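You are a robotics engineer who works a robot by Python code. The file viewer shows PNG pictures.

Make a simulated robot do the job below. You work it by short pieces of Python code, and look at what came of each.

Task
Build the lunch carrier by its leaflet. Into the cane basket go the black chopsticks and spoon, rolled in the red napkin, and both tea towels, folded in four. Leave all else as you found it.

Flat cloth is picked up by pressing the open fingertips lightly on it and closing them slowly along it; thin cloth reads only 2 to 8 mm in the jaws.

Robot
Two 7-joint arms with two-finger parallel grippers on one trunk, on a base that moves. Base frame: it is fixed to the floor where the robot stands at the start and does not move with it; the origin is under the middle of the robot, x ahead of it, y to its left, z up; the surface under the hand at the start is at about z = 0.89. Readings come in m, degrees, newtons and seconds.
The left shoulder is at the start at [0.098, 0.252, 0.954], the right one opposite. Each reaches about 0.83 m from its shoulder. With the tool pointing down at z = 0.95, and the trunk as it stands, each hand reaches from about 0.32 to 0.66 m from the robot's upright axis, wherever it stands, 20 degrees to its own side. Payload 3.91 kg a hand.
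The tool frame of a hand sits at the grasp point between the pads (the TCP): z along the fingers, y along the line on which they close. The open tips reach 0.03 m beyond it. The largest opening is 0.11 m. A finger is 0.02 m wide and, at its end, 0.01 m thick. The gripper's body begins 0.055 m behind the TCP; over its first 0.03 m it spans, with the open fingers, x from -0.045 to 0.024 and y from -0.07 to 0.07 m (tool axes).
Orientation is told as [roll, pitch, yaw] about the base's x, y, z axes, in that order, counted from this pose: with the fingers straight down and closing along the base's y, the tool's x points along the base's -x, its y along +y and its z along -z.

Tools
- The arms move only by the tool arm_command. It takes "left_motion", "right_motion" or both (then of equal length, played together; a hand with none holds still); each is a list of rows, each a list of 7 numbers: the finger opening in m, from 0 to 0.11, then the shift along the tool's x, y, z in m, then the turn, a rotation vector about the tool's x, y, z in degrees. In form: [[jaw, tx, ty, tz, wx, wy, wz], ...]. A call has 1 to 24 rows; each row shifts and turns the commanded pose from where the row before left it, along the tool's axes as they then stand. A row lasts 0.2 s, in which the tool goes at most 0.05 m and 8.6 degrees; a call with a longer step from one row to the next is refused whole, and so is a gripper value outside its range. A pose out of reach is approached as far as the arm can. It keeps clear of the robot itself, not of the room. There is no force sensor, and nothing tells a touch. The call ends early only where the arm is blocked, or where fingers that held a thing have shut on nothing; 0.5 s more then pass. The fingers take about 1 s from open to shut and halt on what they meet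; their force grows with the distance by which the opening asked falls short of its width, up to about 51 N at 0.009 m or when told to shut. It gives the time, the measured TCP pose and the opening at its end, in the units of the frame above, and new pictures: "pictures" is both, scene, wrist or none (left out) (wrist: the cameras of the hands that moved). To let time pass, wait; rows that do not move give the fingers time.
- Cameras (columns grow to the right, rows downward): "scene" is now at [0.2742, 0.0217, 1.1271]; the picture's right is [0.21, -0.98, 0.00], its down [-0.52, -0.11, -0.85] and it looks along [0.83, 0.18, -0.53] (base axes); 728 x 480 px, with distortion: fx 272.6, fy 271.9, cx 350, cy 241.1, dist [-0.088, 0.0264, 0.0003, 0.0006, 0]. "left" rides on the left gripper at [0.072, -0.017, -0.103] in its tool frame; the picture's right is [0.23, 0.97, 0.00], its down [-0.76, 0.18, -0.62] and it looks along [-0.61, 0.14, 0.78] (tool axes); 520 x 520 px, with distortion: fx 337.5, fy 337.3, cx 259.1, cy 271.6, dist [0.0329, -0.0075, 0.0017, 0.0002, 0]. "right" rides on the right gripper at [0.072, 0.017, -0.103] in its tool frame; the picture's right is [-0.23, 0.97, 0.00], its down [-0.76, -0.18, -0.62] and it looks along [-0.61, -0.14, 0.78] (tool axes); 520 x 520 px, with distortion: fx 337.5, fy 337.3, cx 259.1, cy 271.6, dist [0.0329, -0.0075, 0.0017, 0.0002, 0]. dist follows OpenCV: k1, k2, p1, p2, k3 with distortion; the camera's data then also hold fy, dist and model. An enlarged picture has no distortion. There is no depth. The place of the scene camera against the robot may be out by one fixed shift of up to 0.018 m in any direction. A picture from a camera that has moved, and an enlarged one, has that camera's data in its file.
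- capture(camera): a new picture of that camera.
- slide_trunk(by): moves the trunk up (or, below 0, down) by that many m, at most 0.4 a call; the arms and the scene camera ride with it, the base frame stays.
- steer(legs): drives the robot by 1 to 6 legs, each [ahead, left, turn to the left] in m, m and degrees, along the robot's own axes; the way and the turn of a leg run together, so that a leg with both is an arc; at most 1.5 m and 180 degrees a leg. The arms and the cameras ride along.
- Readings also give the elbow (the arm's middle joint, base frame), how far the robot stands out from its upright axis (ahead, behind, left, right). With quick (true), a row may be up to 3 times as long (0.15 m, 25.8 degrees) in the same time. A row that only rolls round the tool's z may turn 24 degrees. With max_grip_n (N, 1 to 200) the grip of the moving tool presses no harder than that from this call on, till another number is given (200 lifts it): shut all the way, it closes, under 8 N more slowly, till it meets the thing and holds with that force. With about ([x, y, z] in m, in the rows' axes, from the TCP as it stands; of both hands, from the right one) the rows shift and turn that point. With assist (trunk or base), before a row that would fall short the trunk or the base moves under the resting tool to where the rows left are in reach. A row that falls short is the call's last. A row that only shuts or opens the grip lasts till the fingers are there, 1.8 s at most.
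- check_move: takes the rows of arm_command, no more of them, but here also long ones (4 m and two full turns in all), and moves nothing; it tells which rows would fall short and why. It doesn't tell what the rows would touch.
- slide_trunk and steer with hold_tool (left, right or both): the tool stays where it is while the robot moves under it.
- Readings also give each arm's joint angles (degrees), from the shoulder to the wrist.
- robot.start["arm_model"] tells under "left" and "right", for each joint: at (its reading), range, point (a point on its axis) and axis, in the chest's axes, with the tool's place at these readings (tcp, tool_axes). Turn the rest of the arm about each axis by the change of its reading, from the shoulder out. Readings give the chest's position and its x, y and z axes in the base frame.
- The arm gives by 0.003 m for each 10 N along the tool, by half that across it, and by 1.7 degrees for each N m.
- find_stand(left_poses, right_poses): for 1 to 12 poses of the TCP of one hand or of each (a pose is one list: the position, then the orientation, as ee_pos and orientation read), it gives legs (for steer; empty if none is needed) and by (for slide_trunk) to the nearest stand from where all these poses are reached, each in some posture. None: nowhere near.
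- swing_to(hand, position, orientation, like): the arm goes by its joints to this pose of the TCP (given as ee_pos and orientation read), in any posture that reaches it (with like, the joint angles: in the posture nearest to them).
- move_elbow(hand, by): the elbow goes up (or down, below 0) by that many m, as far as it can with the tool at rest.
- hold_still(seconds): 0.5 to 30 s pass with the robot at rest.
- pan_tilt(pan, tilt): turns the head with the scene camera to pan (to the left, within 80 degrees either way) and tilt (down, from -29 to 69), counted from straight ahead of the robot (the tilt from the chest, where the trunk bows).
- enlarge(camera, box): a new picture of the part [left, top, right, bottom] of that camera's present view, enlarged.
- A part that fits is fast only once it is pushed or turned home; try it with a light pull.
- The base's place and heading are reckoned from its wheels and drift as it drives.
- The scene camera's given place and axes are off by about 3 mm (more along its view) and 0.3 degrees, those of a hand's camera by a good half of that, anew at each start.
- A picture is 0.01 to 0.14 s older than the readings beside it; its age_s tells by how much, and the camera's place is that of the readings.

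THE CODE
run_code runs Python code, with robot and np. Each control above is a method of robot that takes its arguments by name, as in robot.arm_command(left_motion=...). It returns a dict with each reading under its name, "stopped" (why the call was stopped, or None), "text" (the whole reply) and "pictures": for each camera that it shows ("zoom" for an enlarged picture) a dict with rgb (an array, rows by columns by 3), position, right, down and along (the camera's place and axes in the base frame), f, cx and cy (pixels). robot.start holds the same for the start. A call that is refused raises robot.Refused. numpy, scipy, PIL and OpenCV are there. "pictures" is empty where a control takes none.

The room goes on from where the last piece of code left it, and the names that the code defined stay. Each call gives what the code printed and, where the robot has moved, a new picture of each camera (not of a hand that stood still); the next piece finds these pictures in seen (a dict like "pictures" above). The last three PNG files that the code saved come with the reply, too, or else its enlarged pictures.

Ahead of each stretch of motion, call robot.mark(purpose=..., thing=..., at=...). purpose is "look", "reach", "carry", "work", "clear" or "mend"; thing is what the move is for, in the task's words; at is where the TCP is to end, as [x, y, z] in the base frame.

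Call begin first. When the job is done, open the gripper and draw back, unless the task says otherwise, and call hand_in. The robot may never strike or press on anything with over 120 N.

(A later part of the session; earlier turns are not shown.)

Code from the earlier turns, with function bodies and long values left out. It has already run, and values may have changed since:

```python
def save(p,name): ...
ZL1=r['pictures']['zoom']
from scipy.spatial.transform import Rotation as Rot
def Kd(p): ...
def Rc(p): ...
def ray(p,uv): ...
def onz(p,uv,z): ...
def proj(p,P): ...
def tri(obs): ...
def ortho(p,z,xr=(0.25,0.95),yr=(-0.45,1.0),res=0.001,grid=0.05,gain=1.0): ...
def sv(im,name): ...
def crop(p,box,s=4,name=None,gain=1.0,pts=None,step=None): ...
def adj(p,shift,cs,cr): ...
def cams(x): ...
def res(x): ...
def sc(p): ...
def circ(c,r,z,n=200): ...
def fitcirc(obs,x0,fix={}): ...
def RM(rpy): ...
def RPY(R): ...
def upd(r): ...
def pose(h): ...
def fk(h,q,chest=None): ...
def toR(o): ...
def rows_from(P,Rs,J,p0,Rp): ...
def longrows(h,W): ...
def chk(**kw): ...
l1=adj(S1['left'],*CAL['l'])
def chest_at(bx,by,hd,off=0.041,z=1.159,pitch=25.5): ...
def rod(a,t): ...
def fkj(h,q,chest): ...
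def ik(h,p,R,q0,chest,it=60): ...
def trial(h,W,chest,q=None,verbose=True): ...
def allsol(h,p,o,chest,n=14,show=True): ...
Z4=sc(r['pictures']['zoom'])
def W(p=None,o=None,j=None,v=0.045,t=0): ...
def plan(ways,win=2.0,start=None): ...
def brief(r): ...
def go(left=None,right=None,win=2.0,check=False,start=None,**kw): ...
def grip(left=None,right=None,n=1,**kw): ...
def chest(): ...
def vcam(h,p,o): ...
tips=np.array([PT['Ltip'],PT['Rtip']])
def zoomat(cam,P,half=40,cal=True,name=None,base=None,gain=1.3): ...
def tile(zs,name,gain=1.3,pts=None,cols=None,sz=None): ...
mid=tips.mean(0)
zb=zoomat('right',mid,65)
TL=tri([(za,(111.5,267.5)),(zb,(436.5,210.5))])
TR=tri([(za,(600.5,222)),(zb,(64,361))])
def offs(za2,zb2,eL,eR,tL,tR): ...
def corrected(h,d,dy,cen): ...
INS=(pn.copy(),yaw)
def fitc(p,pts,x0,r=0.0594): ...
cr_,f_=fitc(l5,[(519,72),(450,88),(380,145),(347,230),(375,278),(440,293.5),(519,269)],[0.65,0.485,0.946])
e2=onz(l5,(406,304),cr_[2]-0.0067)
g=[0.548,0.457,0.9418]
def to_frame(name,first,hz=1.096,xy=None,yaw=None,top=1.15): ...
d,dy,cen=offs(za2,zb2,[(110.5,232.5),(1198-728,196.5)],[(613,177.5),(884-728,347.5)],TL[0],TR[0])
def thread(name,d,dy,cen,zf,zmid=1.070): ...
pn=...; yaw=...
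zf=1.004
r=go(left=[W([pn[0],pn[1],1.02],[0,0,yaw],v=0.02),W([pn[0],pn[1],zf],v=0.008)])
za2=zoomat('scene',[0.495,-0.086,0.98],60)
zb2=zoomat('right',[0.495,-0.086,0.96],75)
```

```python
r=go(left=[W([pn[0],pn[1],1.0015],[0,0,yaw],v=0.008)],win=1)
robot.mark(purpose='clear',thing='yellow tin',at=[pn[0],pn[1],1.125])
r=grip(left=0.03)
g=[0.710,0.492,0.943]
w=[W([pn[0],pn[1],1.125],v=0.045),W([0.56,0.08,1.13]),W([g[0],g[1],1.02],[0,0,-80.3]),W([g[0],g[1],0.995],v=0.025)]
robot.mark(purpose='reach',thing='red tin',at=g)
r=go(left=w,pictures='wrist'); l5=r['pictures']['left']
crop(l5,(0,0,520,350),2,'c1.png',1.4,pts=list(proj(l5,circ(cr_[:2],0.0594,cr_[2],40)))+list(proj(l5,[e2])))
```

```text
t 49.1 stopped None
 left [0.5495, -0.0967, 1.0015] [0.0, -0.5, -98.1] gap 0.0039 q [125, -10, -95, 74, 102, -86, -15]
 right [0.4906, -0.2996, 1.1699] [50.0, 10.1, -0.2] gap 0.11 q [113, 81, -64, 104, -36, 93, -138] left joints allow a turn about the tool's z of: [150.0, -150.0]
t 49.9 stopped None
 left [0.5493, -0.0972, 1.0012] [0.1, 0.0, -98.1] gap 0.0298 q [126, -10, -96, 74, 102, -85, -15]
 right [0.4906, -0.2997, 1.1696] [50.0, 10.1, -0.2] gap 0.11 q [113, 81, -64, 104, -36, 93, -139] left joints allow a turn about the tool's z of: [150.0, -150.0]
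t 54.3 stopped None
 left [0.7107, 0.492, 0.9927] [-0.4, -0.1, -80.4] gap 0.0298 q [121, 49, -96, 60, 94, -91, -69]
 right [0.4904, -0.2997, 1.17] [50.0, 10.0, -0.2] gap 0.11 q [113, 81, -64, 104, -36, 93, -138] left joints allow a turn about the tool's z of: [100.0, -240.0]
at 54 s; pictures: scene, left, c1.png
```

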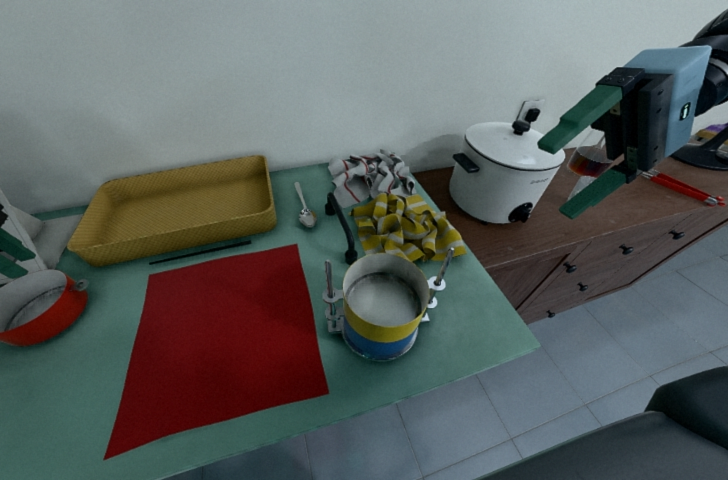

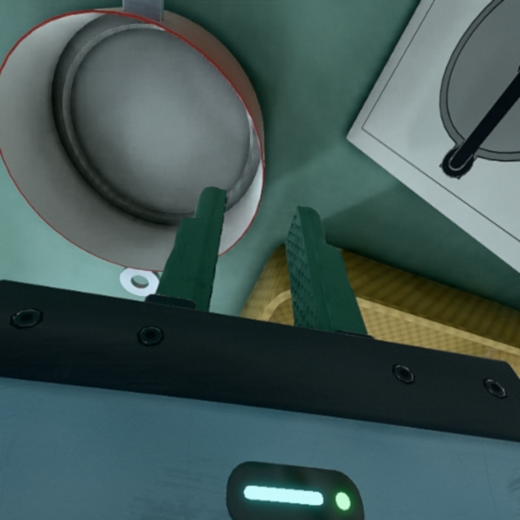

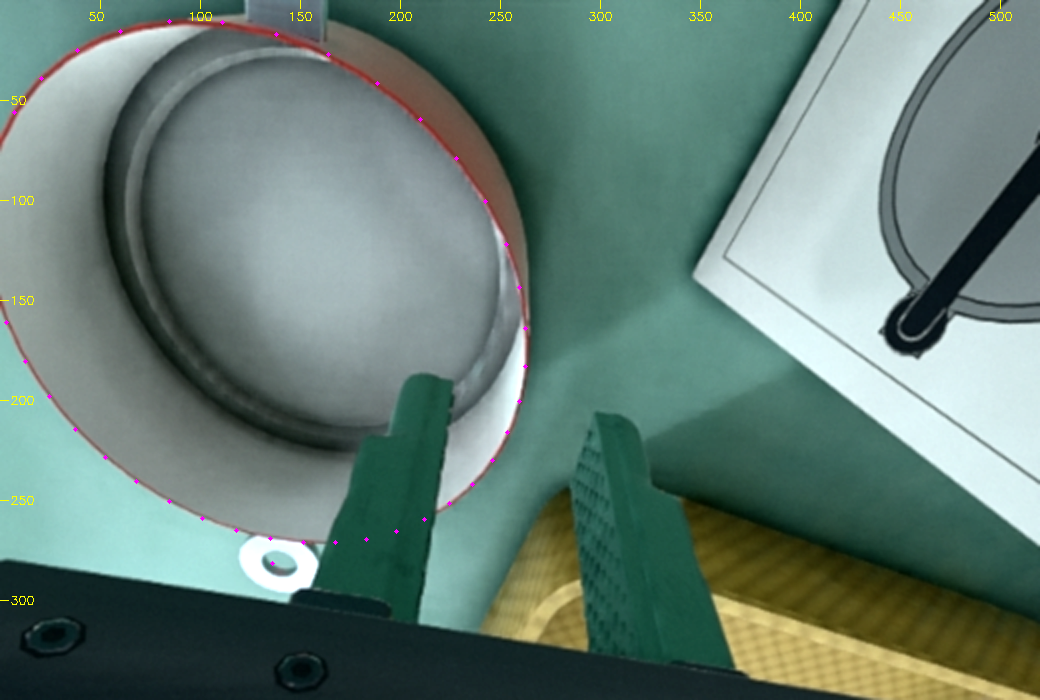

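```python
print(onz(l5,(347,138),0.89), tri([(l5,(347,138)),(l1,(272,267))]))
g=[0.7112,0.4915,0.9425]
robot.mark(purpose='reach',thing='red tin',at=g)
r=go(left=[W([g[0],g[1],0.98],[0,0,-80.0],v=0.02),W(g,v=0.02)],win=1)
r=grip(left=0,pictures='wrist'); save(r['pictures']['left'],'c2.png')
if 0.002<r['left_finger_gap']<0.007:
    za2,zb2=to_frame('red tin',[W([g[0]-0.008,g[1]-0.005,1.0],v=0.035)],xy=[0.5495,-0.097],yaw=-97.7,hz=1.097)
```

```text
[0.7523 0.5222 0.89  ] (array([0.7462, 0.5259, 0.9051]), [0.0012, 0.0012])
t 55.4 stopped None
 left [0.7112, 0.4915, 0.9422] [0.0, -0.3, -80.0] gap 0.0298 q [117, 49, -98, 61, 95, -85, -68]
 right [0.4906, -0.2996, 1.1698] [50.0, 10.1, -0.2] gap 0.11 q [113, 81, -64, 104, -36, 93, -138] left joints allow a turn about the tool's z of: [100.0, -240.0]
t 55.9 stopped None
 left [0.7113, 0.4914, 0.9423] [0.1, 0.0, -79.9] gap 0.004 q [117, 49, -98, 61, 94, -85, -68]
 right [0.4905, -0.2997, 1.1699] [50.0, 10.1, -0.2] gap 0.11 q [113, 81, -64, 104, -36, 93, -138] left joints allow a turn about the tool's z of: [100.0, -240.0]
t 60.2 stopped None
 left [0.549, -0.0975, 1.0975] [0.1, 0.1, -97.5] gap 0.0039 q [134, -11, -90, 68, 109, -94, -17]
 right [0.4905, -0.2997, 1.1699] [50.0, 10.1, -0.2] gap 0.11 q [113, 81, -64, 104, -36, 93, -138] left joints allow a turn about the tool's z of: [150.0, -40.0]
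at 60 s; pictures: scene, left, c2.png, c1.png
```

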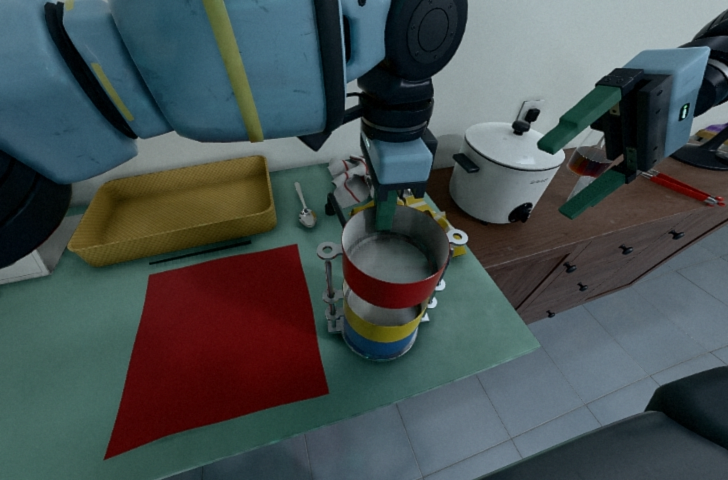

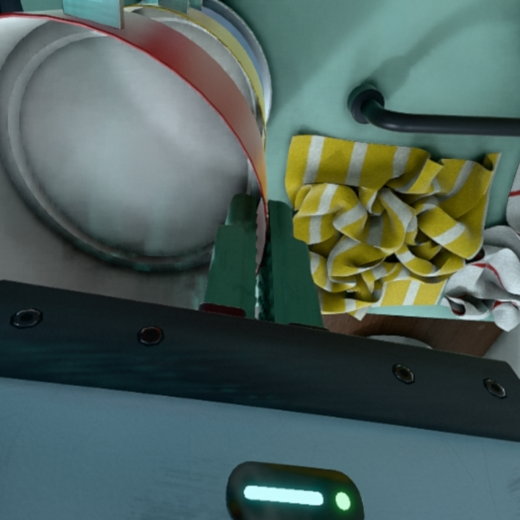

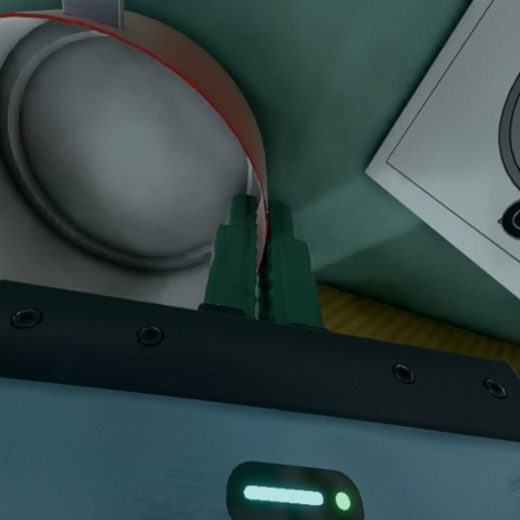

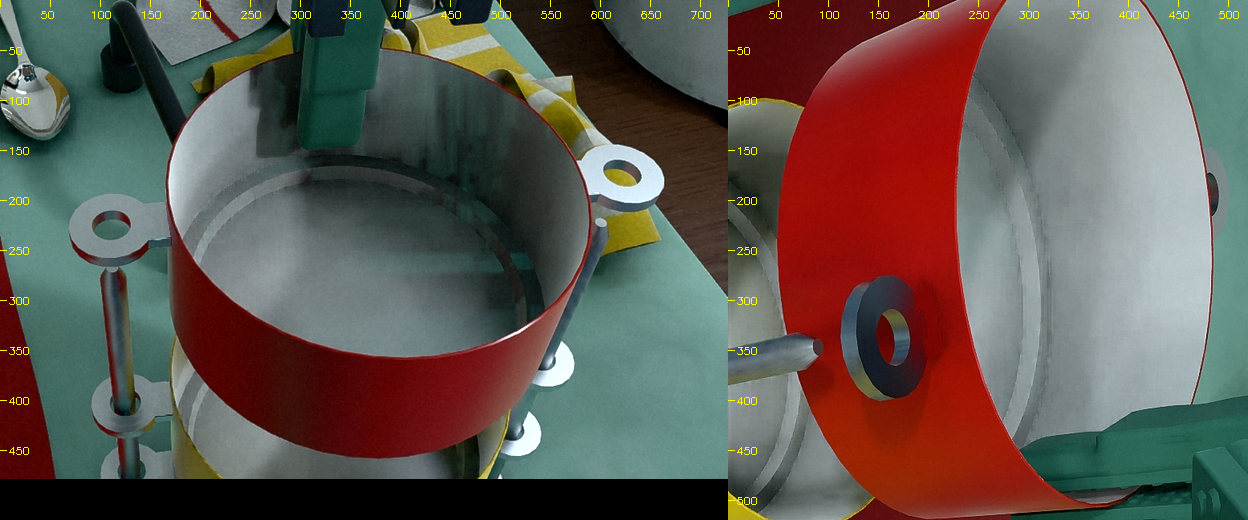

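```python
d,dy,cen=offs(za2,zb2,[(111,224.5),(1209-728,193.5)],[(622,173),(893-728,337.5)],TL[0],TR[0])
if np.linalg.norm(d[:2])<0.005 and abs(dy)<3: pn,yaw=thread('red tin',d,dy,cen,1.0508,zmid=1.0515)
```

```text
ears (array([ 0.5052, -0.011 ,  1.0959]), [0.0027, 0.0027]) (array([ 0.4864, -0.1623,  1.0958]), [0.0027, 0.0027]) 0.15246356941905825
tip-ear [ 0.0016  0.0007 -0.0214] [-0.0009  0.0008 -0.0215]
yaw corr -0.9355977490511407 shift [ 0.0004  0.0007 -0.0215]
[ 0.5492 -0.0976  1.0975] -98.43559774905113
t 62.5 stopped None
 left [0.5496, -0.0969, 1.052] [-0.1, -0.4, -98.7] gap 0.0039 q [131, -10, -93, 72, 106, -89, -17]
 right [0.4905, -0.2997, 1.1699] [50.0, 10.0, -0.2] gap 0.11 q [113, 81, -64, 104, -36, 93, -138] left joints allow a turn about the tool's z of: [150.0, -100.0]
at 62 s; pictures: scene, left, c1.png
```

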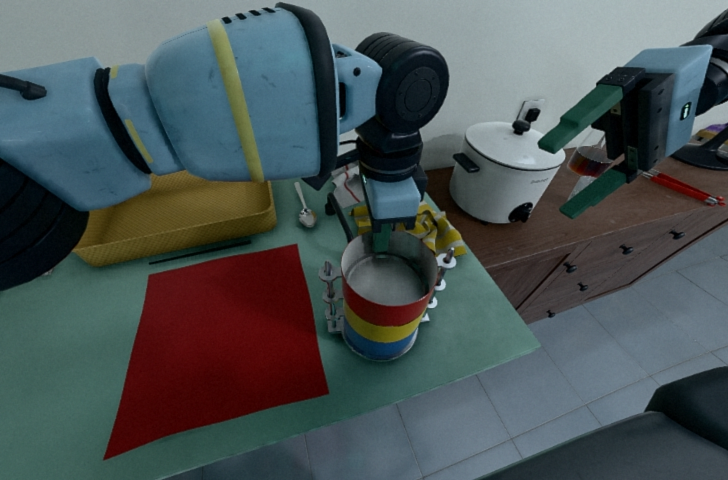

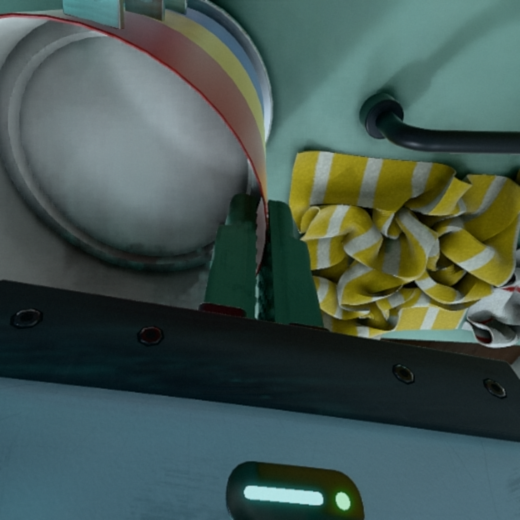

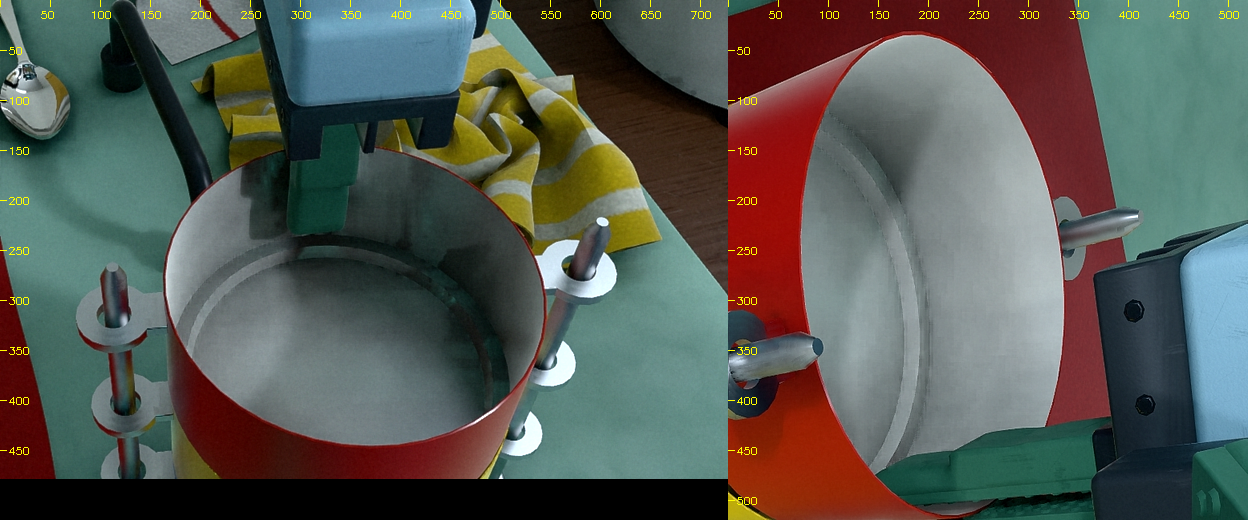

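```python
robot.mark(purpose='clear',thing='red tin',at=[pn[0],pn[1],1.125])
r=grip(left=0.03)
g=[0.6075,0.750,0.933]
w=[W([pn[0],pn[1],1.13],v=0.045),W([0.555,0.08,1.135],v=0.049),W([g[0],g[1]-0.01,1.01],[0,0,-90],0.045,v=0.049),W([g[0],g[1],0.975],v=0.025)]
go(left=w,check=True)
robot.mark(purpose='reach',thing='lid',at=g)
r=go(left=w,pictures='wrist'); l5=r['pictures']['left']
crop(l5,(0,0,520,350),2,'c1.png',1.4,pts=list(proj(l5,circ([0.6063,0.750],0.0594,0.900,40)))+list(proj(l5,[[0.606,0.825,0.9],[0.6066,0.675,0.9],[0.6063,0.75,0.918]])))
```

```text
t 63.0 stopped None
 left [0.5496, -0.0969, 1.0519] [-0.1, -0.4, -98.7] gap 0.0298 q [130, -10, -93, 72, 106, -89, -17]
 right [0.4905, -0.2997, 1.1698] [50.0, 10.1, -0.2] gap 0.11 q [113, 81, -64, 104, -36, 93, -138] left joints allow a turn about the tool's z of: [150.0, -100.0]
23 rows; every row is in reach
t 68.0 stopped None
 left [0.6063, 0.7505, 0.9787] [0.3, 0.3, -90.1] gap 0.0459 q [118, 60, -93, 29, 91, -91, -121]
 right [0.4906, -0.2997, 1.1699] [50.0, 10.0, -0.2] gap 0.11 q [113, 81, -64, 104, -36, 93, -138] left joints allow a turn about the tool's z of: [50.0, -290.0]
at 68 s; pictures: scene, left, c1.png
```

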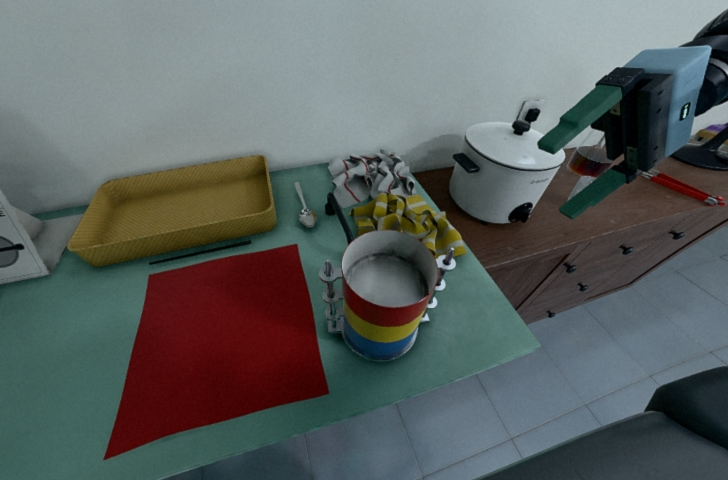

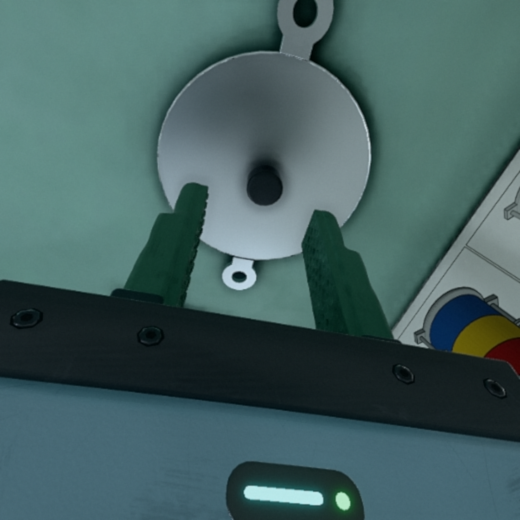

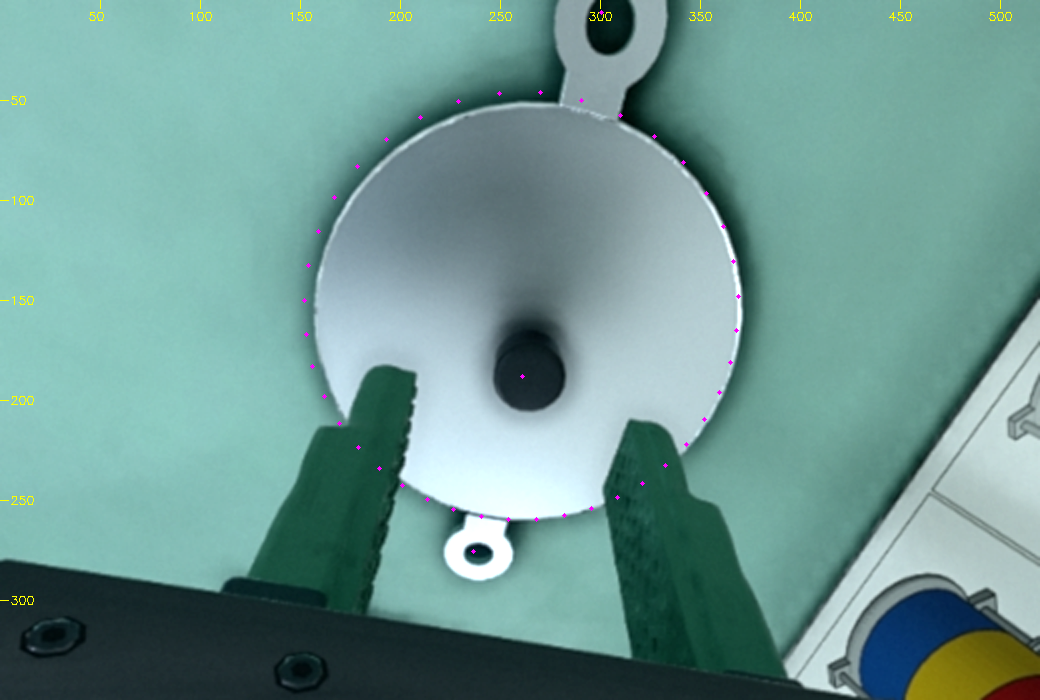

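```python
for zz in (0.896,0.898,0.900):
    a,b=onz(l5,(305,10),zz),onz(l5,(239,276),zz); print(zz,a,b,np.linalg.norm(a-b),(a+b)/2)
cl,f_=fitc(l5,[(157,160),(190,80),(265,51),(340,79),(371,157),(345,221),(260,259.5),(201,241)],[0.607,0.75,0.9]); print(cl,f_)
print([onz(l5,(264.5,188.5),zz) for zz in (0.914,0.916,0.918,0.92)])
```

```text
0.896 [0.6088 0.8242 0.896 ] [0.6091 0.6717 0.896 ] 0.1524065428346049 [0.609  0.7479 0.896 ]
0.898 [0.6086 0.8241 0.898 ] [0.6089 0.6734 0.898 ] 0.1507712794994697 [0.6087 0.7487 0.898 ]
0.9 [0.6084 0.8241 0.9   ] [0.6086 0.675  0.9   ] 0.14913601616433447 [0.6085 0.7495 0.9   ]
[0.6086 0.7487 0.8978] [-0.  -0.1 -0.4  0.4  0.3 -0.4 -0.1  0.4]
[array([0.6089, 0.7483, 0.914 ]), array([0.6086, 0.7492, 0.916 ]), array([0.6084, 0.7501, 0.918 ]), array([0.6081, 0.751 , 0.92  ])]
at 68 s; pictures: none, as the robot has not moved
```

```python
g=[0.610,0.7485,0.9305]
robot.mark(purpose='reach',thing='lid',at=g)
r=go(left=[W([g[0],g[1],0.95],[0,0,-90],0.036,v=0.02),W(g,v=0.012)],win=1)
r=grip(left=0,pictures='wrist',max_grip_n=30); l6=r['pictures']['left']; save(l6,'c2.png')
if 0.008<r['left_finger_gap']<0.022:
    # lid centre sits at the TCP; tins' centre was 0.0588 short of their TCP
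    cxy=pn[:2]-0.0585*np.array([np.cos(np.radians(-8.3)),np.sin(np.radians(-8.3))]); print(cxy)
    robot.mark(purpose='carry',thing='lid',at=[cxy[0],cxy[1],1.125])
    w=[W([g[0]-0.01,g[1]-0.015,0.98],v=0.035),W([0.52,0.17,1.145],[0,0,-98],v=0.049),W([cxy[0],cxy[1]+0.01,1.14],v=0.045),W([cxy[0],cxy[1],1.126],v=0.02)]
    r=go(left=w)
    za2=zoomat('scene',mid,60); zb2=zoomat('right',mid,75); tile([za2,zb2],'c1.png')
```

```text
t 69.5 stopped None
 left [0.6098, 0.748, 0.9308] [-0.4, -0.1, -90.1] gap 0.0349 q [111, 57, -91, 23, 93, -87, -124]
 right [0.4904, -0.2997, 1.1699] [50.0, 10.0, -0.2] gap 0.11 q [113, 81, -64, 104, -36, 93, -138] left joints allow a turn about the tool's z of: [50.0, -290.0]
t 70.4 stopped None
 left [0.6099, 0.748, 0.9306] [-0.3, -0.1, -89.7] gap 0.0186 q [111, 57, -91, 23, 93, -87, -123]
 right [0.4904, -0.2997, 1.1699] [50.0, 10.1, -0.2] gap 0.11 q [113, 81, -64, 104, -36, 93, -138] left joints allow a turn about the tool's z of: [50.0, -290.0]
[ 0.4913 -0.0892]
t 75.3 stopped None
 left [0.4897, -0.0895, 1.1244] [0.2, 0.3, -98.1] gap 0.0186 q [139, -8, -88, 81, 114, -93, -8]
 right [0.4905, -0.2997, 1.1699] [50.0, 10.1, -0.2] gap 0.11 q [114, 81, -64, 104, -36, 93, -138] left joints allow a turn about the tool's z of: [160.0, -150.0]
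at 75 s; pictures: scene, left, c2.png, c1.png
```

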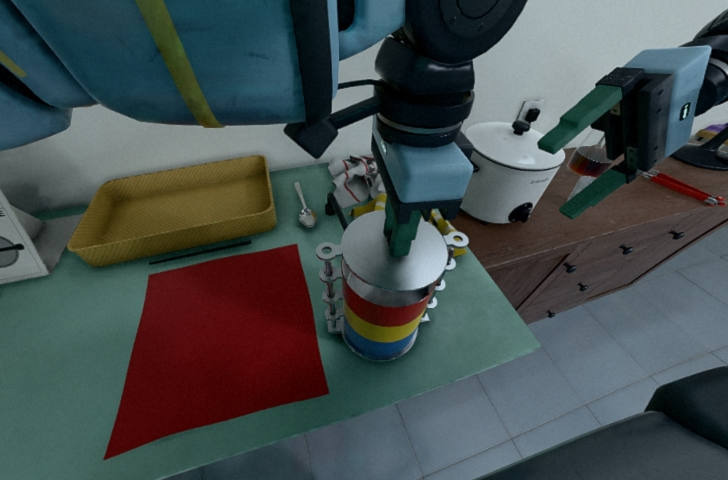

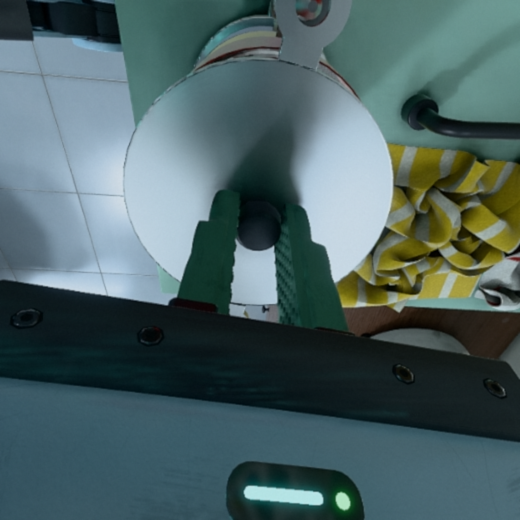

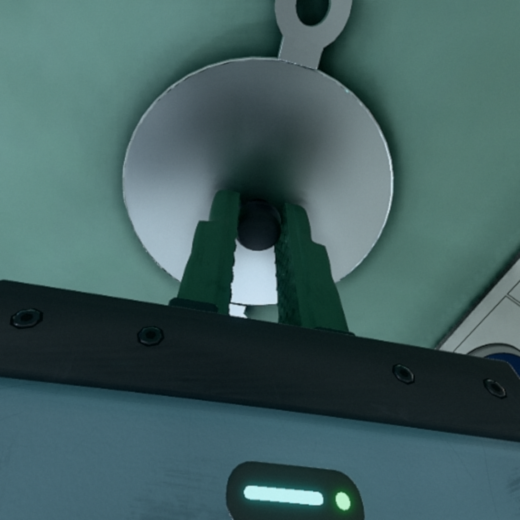

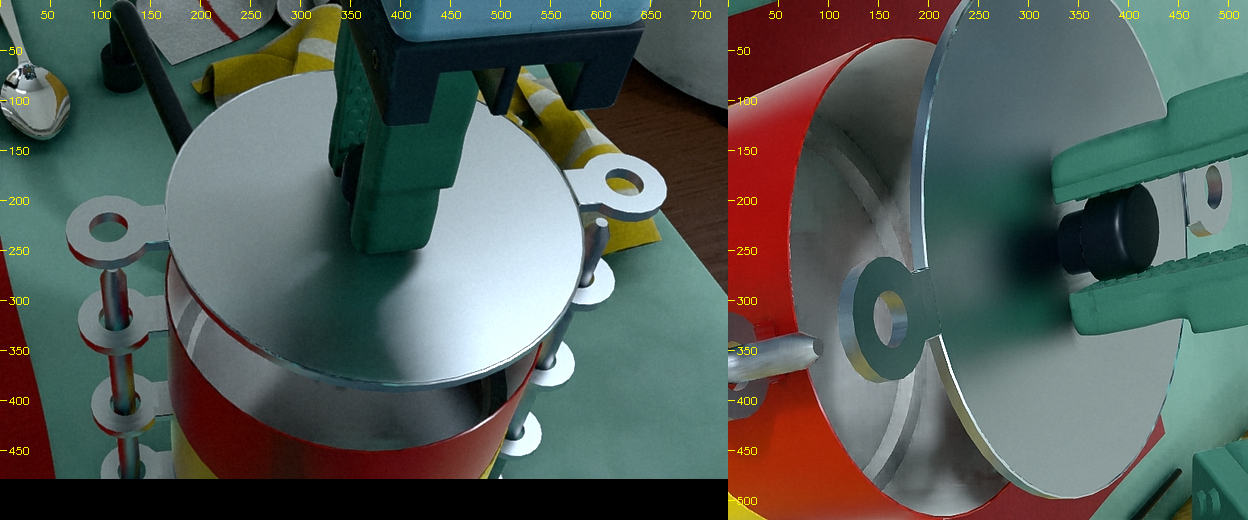

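```python
d,dy,cen=offs(za2,zb2,[(107.5,226.5),(486,186.5)],[(624.5,182),(162,317.5)],TL[0],TR[0])
print('red rim',fitc(za2,[(166,290),(230,390),(380,450),(500,402),(300,435)],[0.494,-0.086,1.053]))
rimz=1.0535
zf=pose('left')[0][2]-(cen[2]-(rimz+0.004)); print(zf)
if np.linalg.norm(d[:2])<0.007 and abs(dy)<3: pn,yaw=thread('lid',d,dy,cen,zf,zmid=zf+0.001)
```

```text
ears (array([ 0.5039, -0.0097,  1.0968]), [0.0028, 0.0028]) (array([ 0.4829, -0.1609,  1.0955]), [0.0025, 0.0025]) 0.15265690289010844
tip-ear [ 0.0029 -0.0006 -0.0223] [ 0.0026 -0.0006 -0.0212]
yaw corr -0.11150037616350517 shift [ 0.0028 -0.0006 -0.0217]
red rim (array([ 0.4935, -0.0859,  1.0571]), array([ 0.5, -1.5,  1.2, -0.7,  0.4]))
1.0857500000000002
[ 0.4924 -0.0901  1.1244] -98.21150037616351
t 77.4 stopped None
 left [0.4918, -0.0891, 1.0878] [0.3, -0.2, -98.1] gap 0.0186 q [136, -7, -90, 84, 110, -90, -7]
 right [0.4903, -0.2997, 1.17] [50.0, 10.0, -0.2] gap 0.11 q [114, 81, -64, 104, -36, 93, -139] left joints allow a turn about the tool's z of: [160.0, -170.0]
at 77 s; pictures: scene, left, c1.png
```

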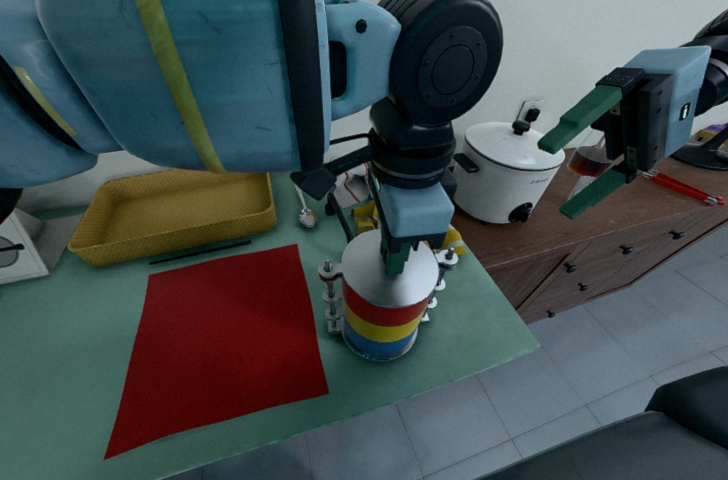

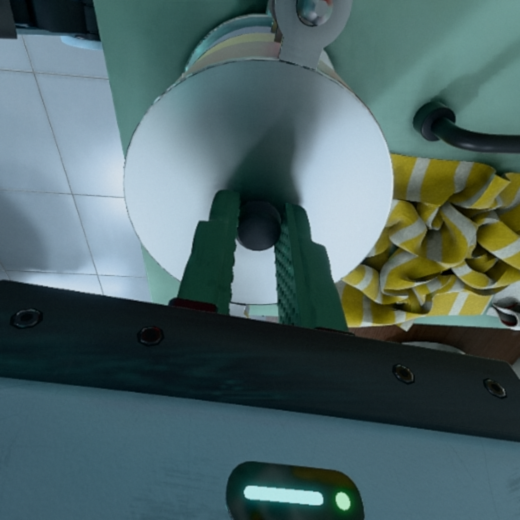

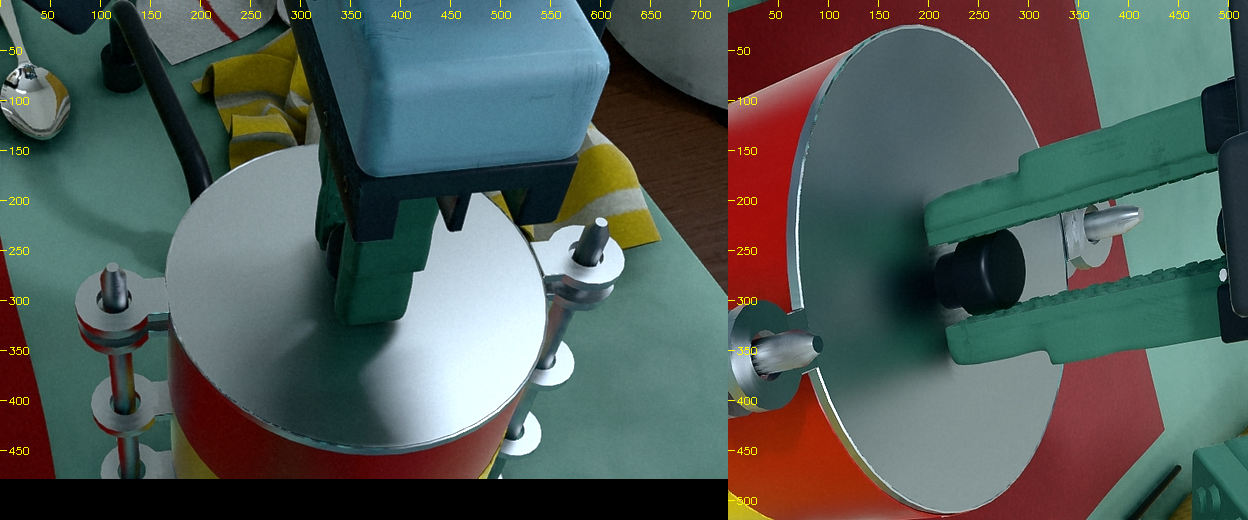

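```python
A=np.array([0.637,-0.078,0.89]);B=np.array([0.788,-0.068,0.89]); nrm=np.cross(B-A,[0,0,1]); nrm/=np.linalg.norm(nrm)
def onplane(p,uv,P0,n):
    o,v=ray(p,uv); return o+v*((P0-o)@n)/(v@n)
for uv in [(291,241),(300,255),(308,280),(318,300),(322,311),(263,237),(298,309)]: print(uv,onplane(seen['right'] if False else zb,(0,0),A,nrm) if False else '',end='')
zh=zoomat('right',[0.71,-0.073,0.92],60); tile([zh],'c1.png',1.0,pts=[A,B,(A+B)/2+[0,0,0.06],(A+B)/2+[0,0,0.07],A+[0,0,0.02],B+[0,0,0.02]])
for p,o in [([0.45,0.14,1.13],[-45,0,-80]),([0.44,0.15,1.14],[-50,-10,-75]),([0.47,0.16,1.14],[-50,-10,-60]),([0.47,0.16,1.15],[-50,10,0])]:
    oo=Rot.from_euler('x',o[0],degrees=True).as_matrix()@Rot.from_euler('y',o[1],degrees=True).as_matrix()@RM([0,0,o[2]])
    c=vcam('left',p,oo); print(RPY(oo).round(0),c['position'],proj(c,tips).round(0).tolist()); trial('left',[(p,oo)],chest())
```

```text
(291, 241) (300, 255) (308, 280) (318, 300) (322, 311) (263, 237) (298, 309) [-10. -44. -76.] [0.4207 0.2623 1.154 ] [[287.0, 235.0], [230.0, 250.0]]
   [0.45, 0.14, 1.13]  err 0.000 marg 10 j4 [113.  56. -63. 134. 114. -64.  -0.] elbow [0.37 0.55 1.16]
[ -8. -50. -67.] [0.3873 0.2663 1.1504] [[266.0, 200.0], [200.0, 207.0]]
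   [0.44, 0.15, 1.14]  err 0.000 marg 2 j4 [113.  63. -61. 142. 107. -56.  12.] elbow [0.34 0.58 1.16]
[-24. -46. -45.] [0.4015 0.2668 1.1574] [[217.0, 181.0], [148.0, 176.0]]
   [0.47, 0.16, 1.14]  err 0.000 marg 7 j4 [113.  64. -63. 137. 109. -57.  20.] elbow [0.34 0.58 1.16]
[-50.   6.  -8.] [0.4155 0.2371 1.2366] [[184.0, 191.0], [113.0, 123.0]]
   [0.47, 0.16, 1.15]  err 0.000 marg 21 j4 [113.  57. -65. 123. 131. -68.  63.] elbow [0.37 0.56 1.16]
at 77 s; pictures: c1.png
```

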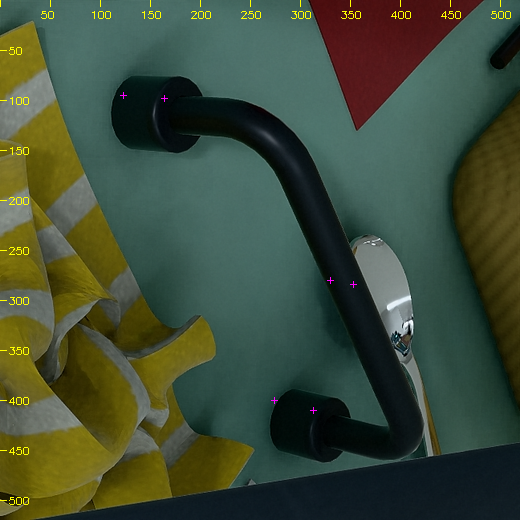

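```python
def RX(a): return Rot.from_euler('x',a,degrees=True).as_matrix()
def RY(a): return Rot.from_euler('y',a,degrees=True).as_matrix()
def RZ(a): return Rot.from_euler('z',a,degrees=True).as_matrix()
oL=RX(-45)@RY(-8)@RM([0,0,-65]); pL=[0.485,0.17,1.14]
c=vcam('left',pL,oL); print(c['position'],proj(c,tips)); trial('left',[(pL,oL)],chest())
g=[0.7125,-0.073,0.965]
q,e,mg,pts=ik('right',np.array(g),RM([0,0,3.8]),[115,5,-92,62,-89,88,-137],chest()); print(q,mg.min(),pts[3],pts[5])
p,R=pose('left')
wl=[W([p[0],p[1],1.135],None,0.045,v=0.03),W([0.49,0.03,1.15],RX(-20)@RM([0,0,-85]),0.06),W(pL,oL,0.08),W(pL,oL)]
wr=[W([0.53,-0.29,1.17],[42,8,0],0.1),W([0.63,-0.2,1.15],[20,3,2],0.07),W([g[0],g[1],1.05],[0,0,3.8],0.045),W([g[0],g[1],1.02],v=0.025)]
go(left=wl,right=wr,check=True)
robot.mark(purpose='clear',thing='lid',at=pL)
r=grip(left=0.04,max_grip_n=200)
robot.mark(purpose='reach',thing='handle',at=g)
r=go(left=wl,right=wr,pictures='wrist'); r5=r['pictures']['right']; l7=r['pictures']['left']
crop(r5,(60,0,460,350),3,'c1.png',1.2,pts=proj(r5,[A,B,A+[0,0,0.018],B+[0,0,0.018],(A+B)/2+[0,0,0.064]]))
```

```text
[0.4247 0.28   1.1658] [[199.8326 196.957 ]
 [140.3907 204.9913]]
   [0.485, 0.17, 1.14]  err 0.000 marg 12 j4 [115.  61. -64. 132. 112. -64.  11.] elbow [0.35 0.57 1.17]
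[ 119.6697   17.6728  -98.0235   67.4851  -83.442    85.552  -134.6374] 29.44802589473116 [ 0.4895 -0.2854  1.1753] [ 0.7125 -0.073   1.155 ]
13 rows; every row is in reach
t 77.9 stopped None
 left [0.4917, -0.0894, 1.0862] [-0.1, -0.2, -98.1] gap 0.0396 q [135, -7, -90, 84, 110, -90, -7]
 right [0.4905, -0.2998, 1.1698] [50.0, 10.1, -0.2] gap 0.11 q [114, 81, -64, 104, -36, 93, -138] left joints allow a turn about the tool's z of: [160.0, -170.0]
t 81.0 stopped None
 left [0.4854, 0.1701, 1.1411] [-16.8, -43.2, -55.2] gap 0.0796 q [123, 63, -74, 132, 115, -59, 9]
 right [0.712, -0.0722, 1.0203] [0.1, -0.2, 4.0] gap 0.0454 q [119, 18, -86, 67, -89, 96, -135] left joints allow a turn about the tool's z of: [180.0, -170.0] right joints allow a turn about the tool's z of: [310.0, -30.0]
at 81 s; pictures: scene, right, left, c1.png
```

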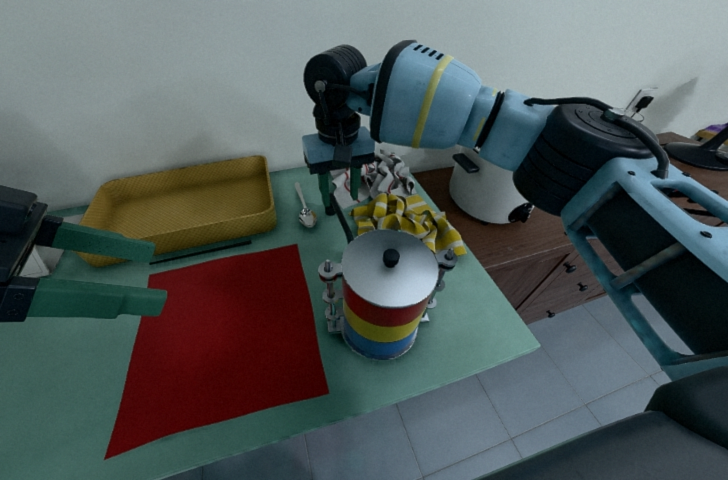

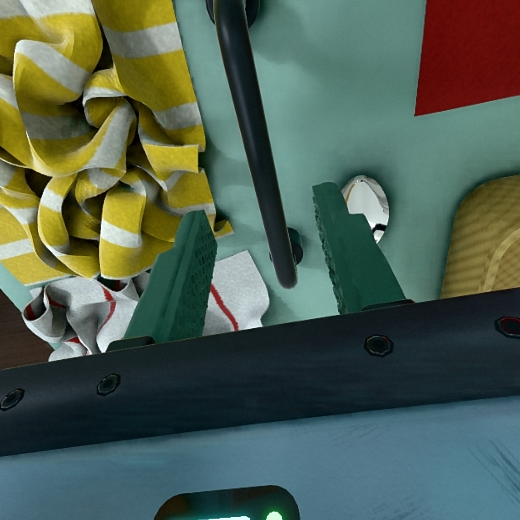

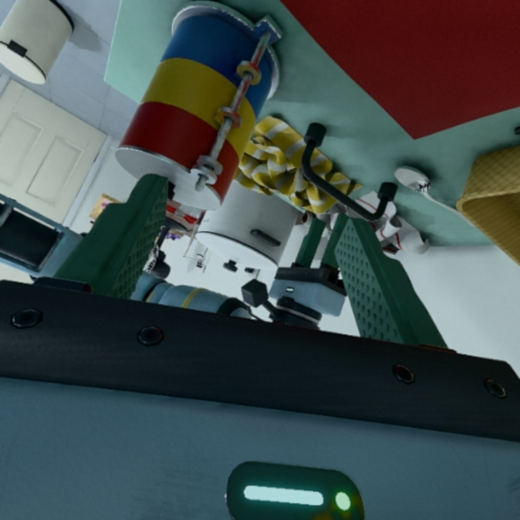

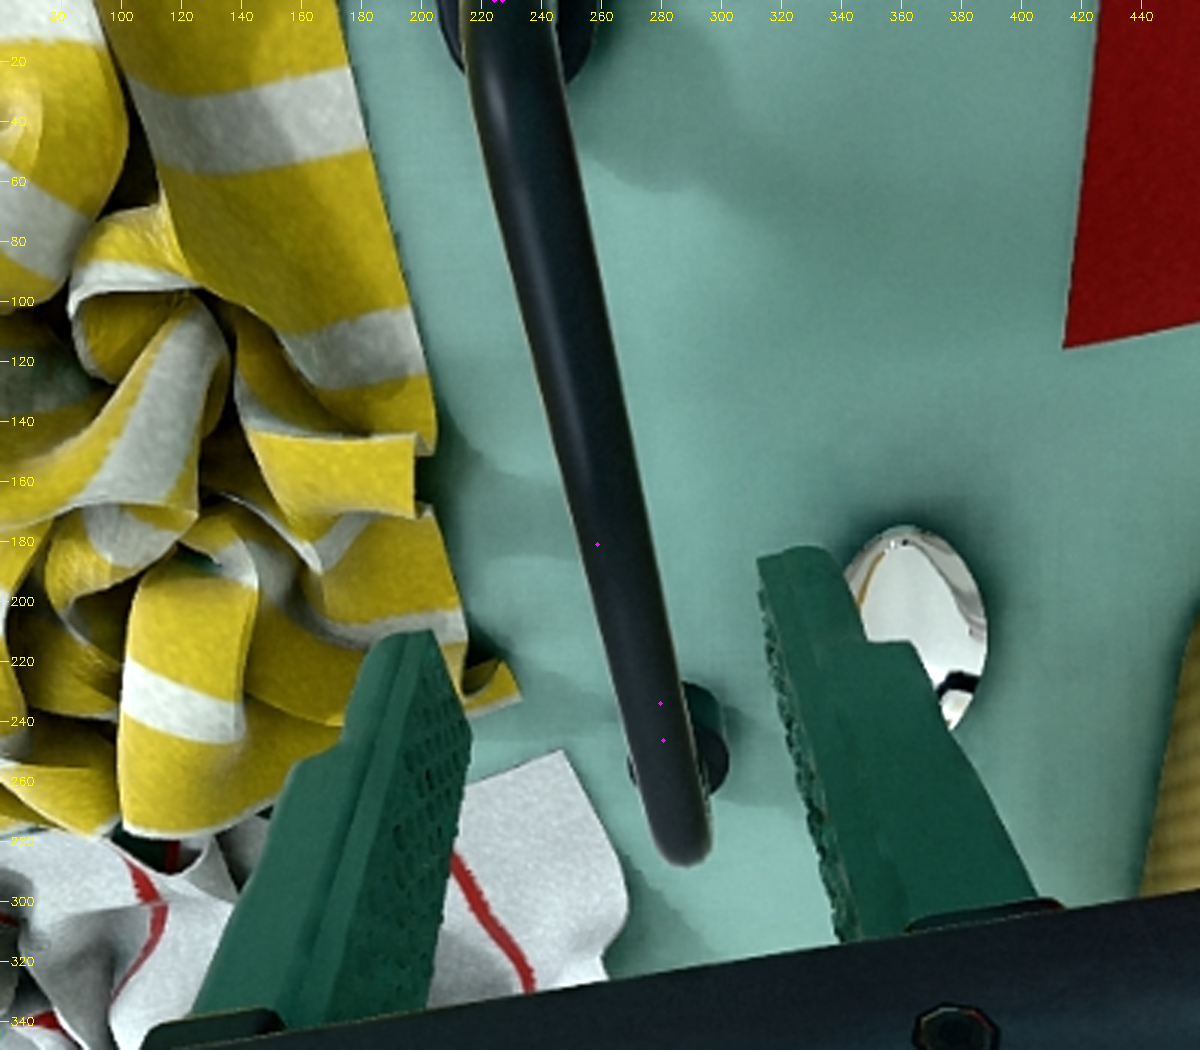

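```python
def wc(p,h):
    q=dict(p); q['position']=np.array(p['position'])+np.array(p['right'])*(-0.0023 if h=='right' else 0.0015); return q
r5c=wc(r5,'right'); l7c=wc(l7,'left')
for zz in (0.906,0.909,0.912):
    a,b=onz(r5c,(232.5,2),zz),onz(r5c,(285.5,253),zz); print(zz,a,b,np.linalg.norm(a-b),(a+b)/2,np.degrees(np.arctan2(*(b-a)[[1,0]])))
for zz in (0.95,0.954,0.958): print(zz,onz(r5c,(247,90),zz),onz(r5c,(265,180),zz),onz(r5c,(277,230),zz))
zl=zoomat('left',[0.71,-0.073,0.93],65); tile([zl],'c1.png',1.3,pts=[A,B,(A+B)/2+[0,0,0.064]])
zl2=zoomat('left',mid,60); tile([zl2],'c2.png',1.3,pts=tips)
```

```text
0.906 [ 0.6381 -0.0766  0.906 ] [ 0.7959 -0.0673  0.906 ] 0.1580635631552318 [ 0.717  -0.0719  0.906 ] 3.369156638573384
0.909 [ 0.6381 -0.0764  0.909 ] [ 0.7937 -0.0672  0.909 ] 0.15589035193536768 [ 0.7159 -0.0718  0.909 ] 3.369156638573388
0.912 [ 0.6381 -0.0762  0.912 ] [ 0.7915 -0.0672  0.912 ] 0.15371714071550366 [ 0.7148 -0.0717  0.912 ] 3.3691566385733847
0.95 [ 0.6696 -0.0738  0.95  ] [ 0.7139 -0.0721  0.95  ] [ 0.7464 -0.0696  0.95  ]
0.954 [ 0.6689 -0.0736  0.954 ] [ 0.7121 -0.0719  0.954 ] [ 0.7439 -0.0695  0.954 ]
0.958 [ 0.6682 -0.0733  0.958 ] [ 0.7104 -0.0717  0.958 ] [ 0.7414 -0.0693  0.958 ]
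at 81 s; pictures: c1.png, c2.png
```

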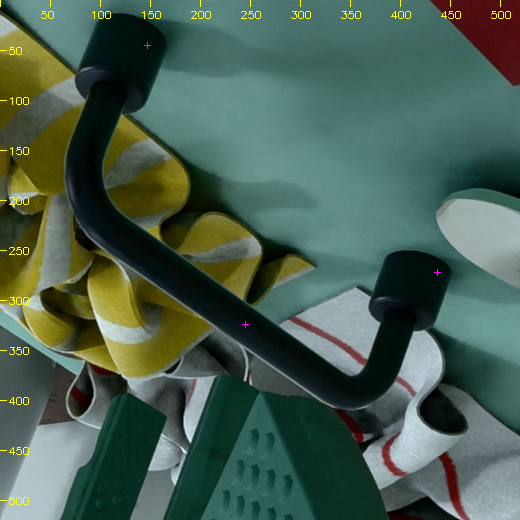

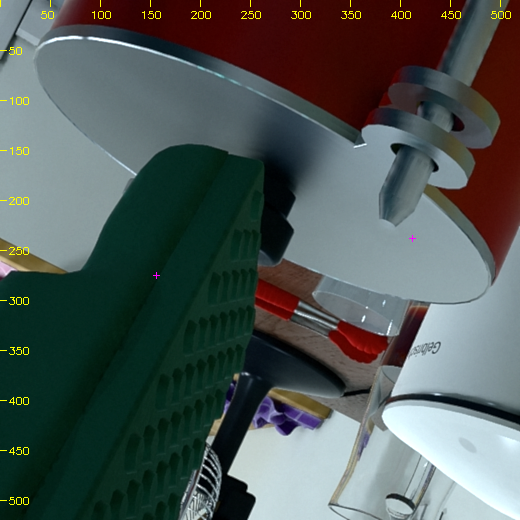

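```python
g=[0.7142,-0.0718,0.968]
robot.mark(purpose='reach',thing='handle',at=g)
r=go(right=[W([g[0],g[1],1.0],[0,0,3.4],0.036,v=0.02),W(g,v=0.02)],left=[W(j=0.095),W(j=0.11)],win=1)
r=grip(right=0,pictures='wrist'); r6=r['pictures']['right']; save(r6,'c2.png')
hc=[0.494,-0.086,1.168]   # socket bottoms 0.078 under the TCP -> 1.090
w=[W([g[0]-0.003,g[1],1.04],v=0.035),W([0.66,-0.08,1.175],[0,0,-35]),W([0.56,-0.085,1.185],[0,0,-85]),W([hc[0],hc[1],1.183],[0,0,-98.1],v=0.03),W(hc,v=0.015)]
path=go(right=w,check=True)
for p,R in zip(*path['right'][:2]): print((p+R@[0.076,0,0.078]).round(3),(p+R@[-0.076,0,0.078]).round(3))
```

```text
t 82.3 stopped None
 left [0.4854, 0.1701, 1.1411] [-16.8, -43.1, -55.2] gap 0.11 q [123, 63, -74, 132, 115, -59, 9]
 right [0.7138, -0.0714, 0.9682] [-0.3, 0.0, 3.5] gap 0.0364 q [114, 17, -88, 67, -92, 92, -134] left joints allow a turn about the tool's z of: [180.0, -170.0] right joints allow a turn about the tool's z of: [300.0, -30.0]
t 82.8 stopped None
 left [0.4854, 0.17, 1.1411] [-16.8, -43.1, -55.2] gap 0.11 q [123, 63, -74, 132, 115, -59, 9]
 right [0.714, -0.0717, 0.968] [-0.4, 0.0, 3.5] gap 0.0114 q [114, 17, -88, 67, -92, 92, -134] right joints allow a turn about the tool's z of: [300.0, -30.0]
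19 rows; every row is in reach
[ 0.638 -0.077  0.899] [ 0.79  -0.068  0.899]
[ 0.637 -0.077  0.924] [ 0.789 -0.068  0.924]
[ 0.634 -0.075  0.956] [ 0.786 -0.07   0.956]
[ 0.626 -0.07   0.985] [ 0.778 -0.078  0.985]
[ 0.618 -0.061  1.012] [ 0.767 -0.089  1.012]
[ 0.61  -0.053  1.039] [ 0.754 -0.101  1.039]
[ 0.604 -0.045  1.066] [ 0.74  -0.112  1.066]
[ 0.597 -0.037  1.088] [ 0.724 -0.122  1.088]
[ 0.59  -0.03   1.098] [ 0.704 -0.131  1.098]
[ 0.582 -0.024  1.1  ] [ 0.681 -0.139  1.1  ]
[ 0.575 -0.019  1.101] [ 0.658 -0.146  1.101]
[ 0.568 -0.014  1.103] [ 0.634 -0.152  1.103]
[ 0.562 -0.011  1.104] [ 0.609 -0.156  1.104]
[ 0.556 -0.01   1.106] [ 0.583 -0.159  1.106]
[ 0.544 -0.009  1.106] [ 0.553 -0.161  1.106]
[ 0.525 -0.01   1.106] [ 0.518 -0.162  1.106]
[ 0.51  -0.01   1.101] [ 0.492 -0.161  1.101]
[ 0.505 -0.011  1.094] [ 0.483 -0.161  1.094]
[ 0.505 -0.011  1.09 ] [ 0.483 -0.161  1.09 ]
at 83 s; pictures: scene, right, left, c2.png
```

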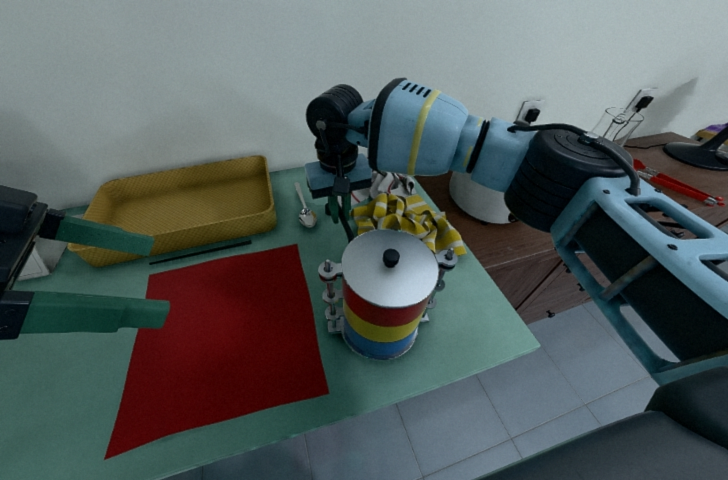

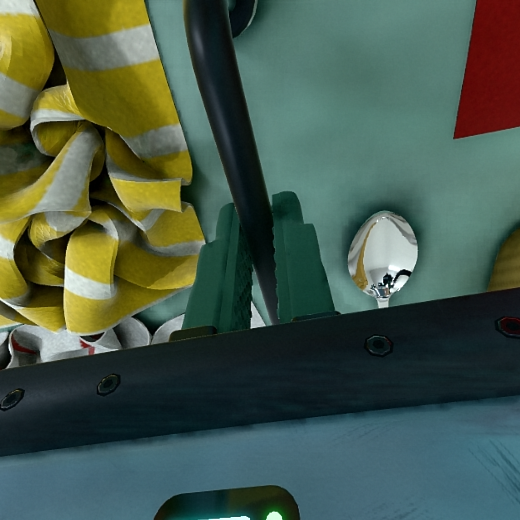

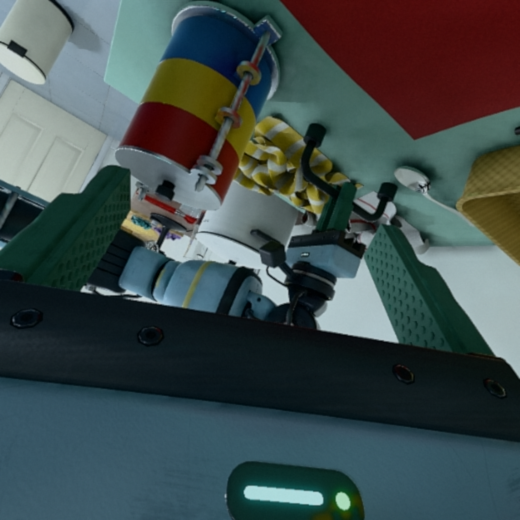

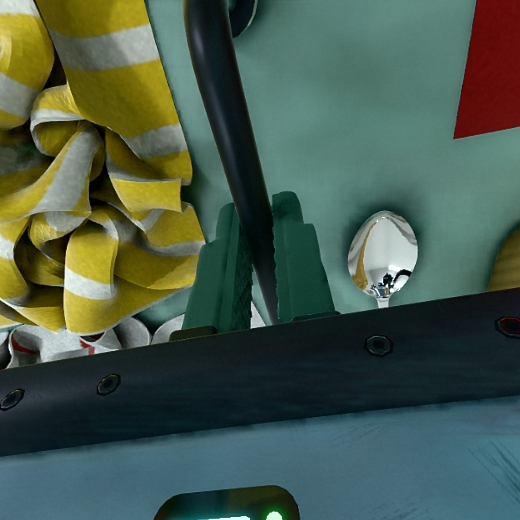

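```python
mid2=mid+[0,0,0.012]
za0=zoomat('scene',mid2,60); zl0=zoomat('left',mid2,50); tile([za0,zl0],'c2.png')
robot.mark(purpose='carry',thing='handle',at=hc)
r=go(right=w)
za2=zoomat('scene',mid2,60); zl2=zoomat('left',mid2,50); tile([za2,zl2],'c1.png',1.6)
```

```text
t 86.9 stopped None
 left [0.4855, 0.1699, 1.141] [-16.8, -43.1, -55.2] gap 0.11 q [123, 63, -74, 132, 115, -59, 9]
 right [0.4942, -0.0868, 1.1684] [-0.1, 0.4, -98.3] gap 0.0114 q [148, 35, -92, 112, -58, 96, -4] right joints allow a turn about the tool's z of: [180.0, -170.0]
at 87 s; pictures: scene, right, c2.png, c1.png
```

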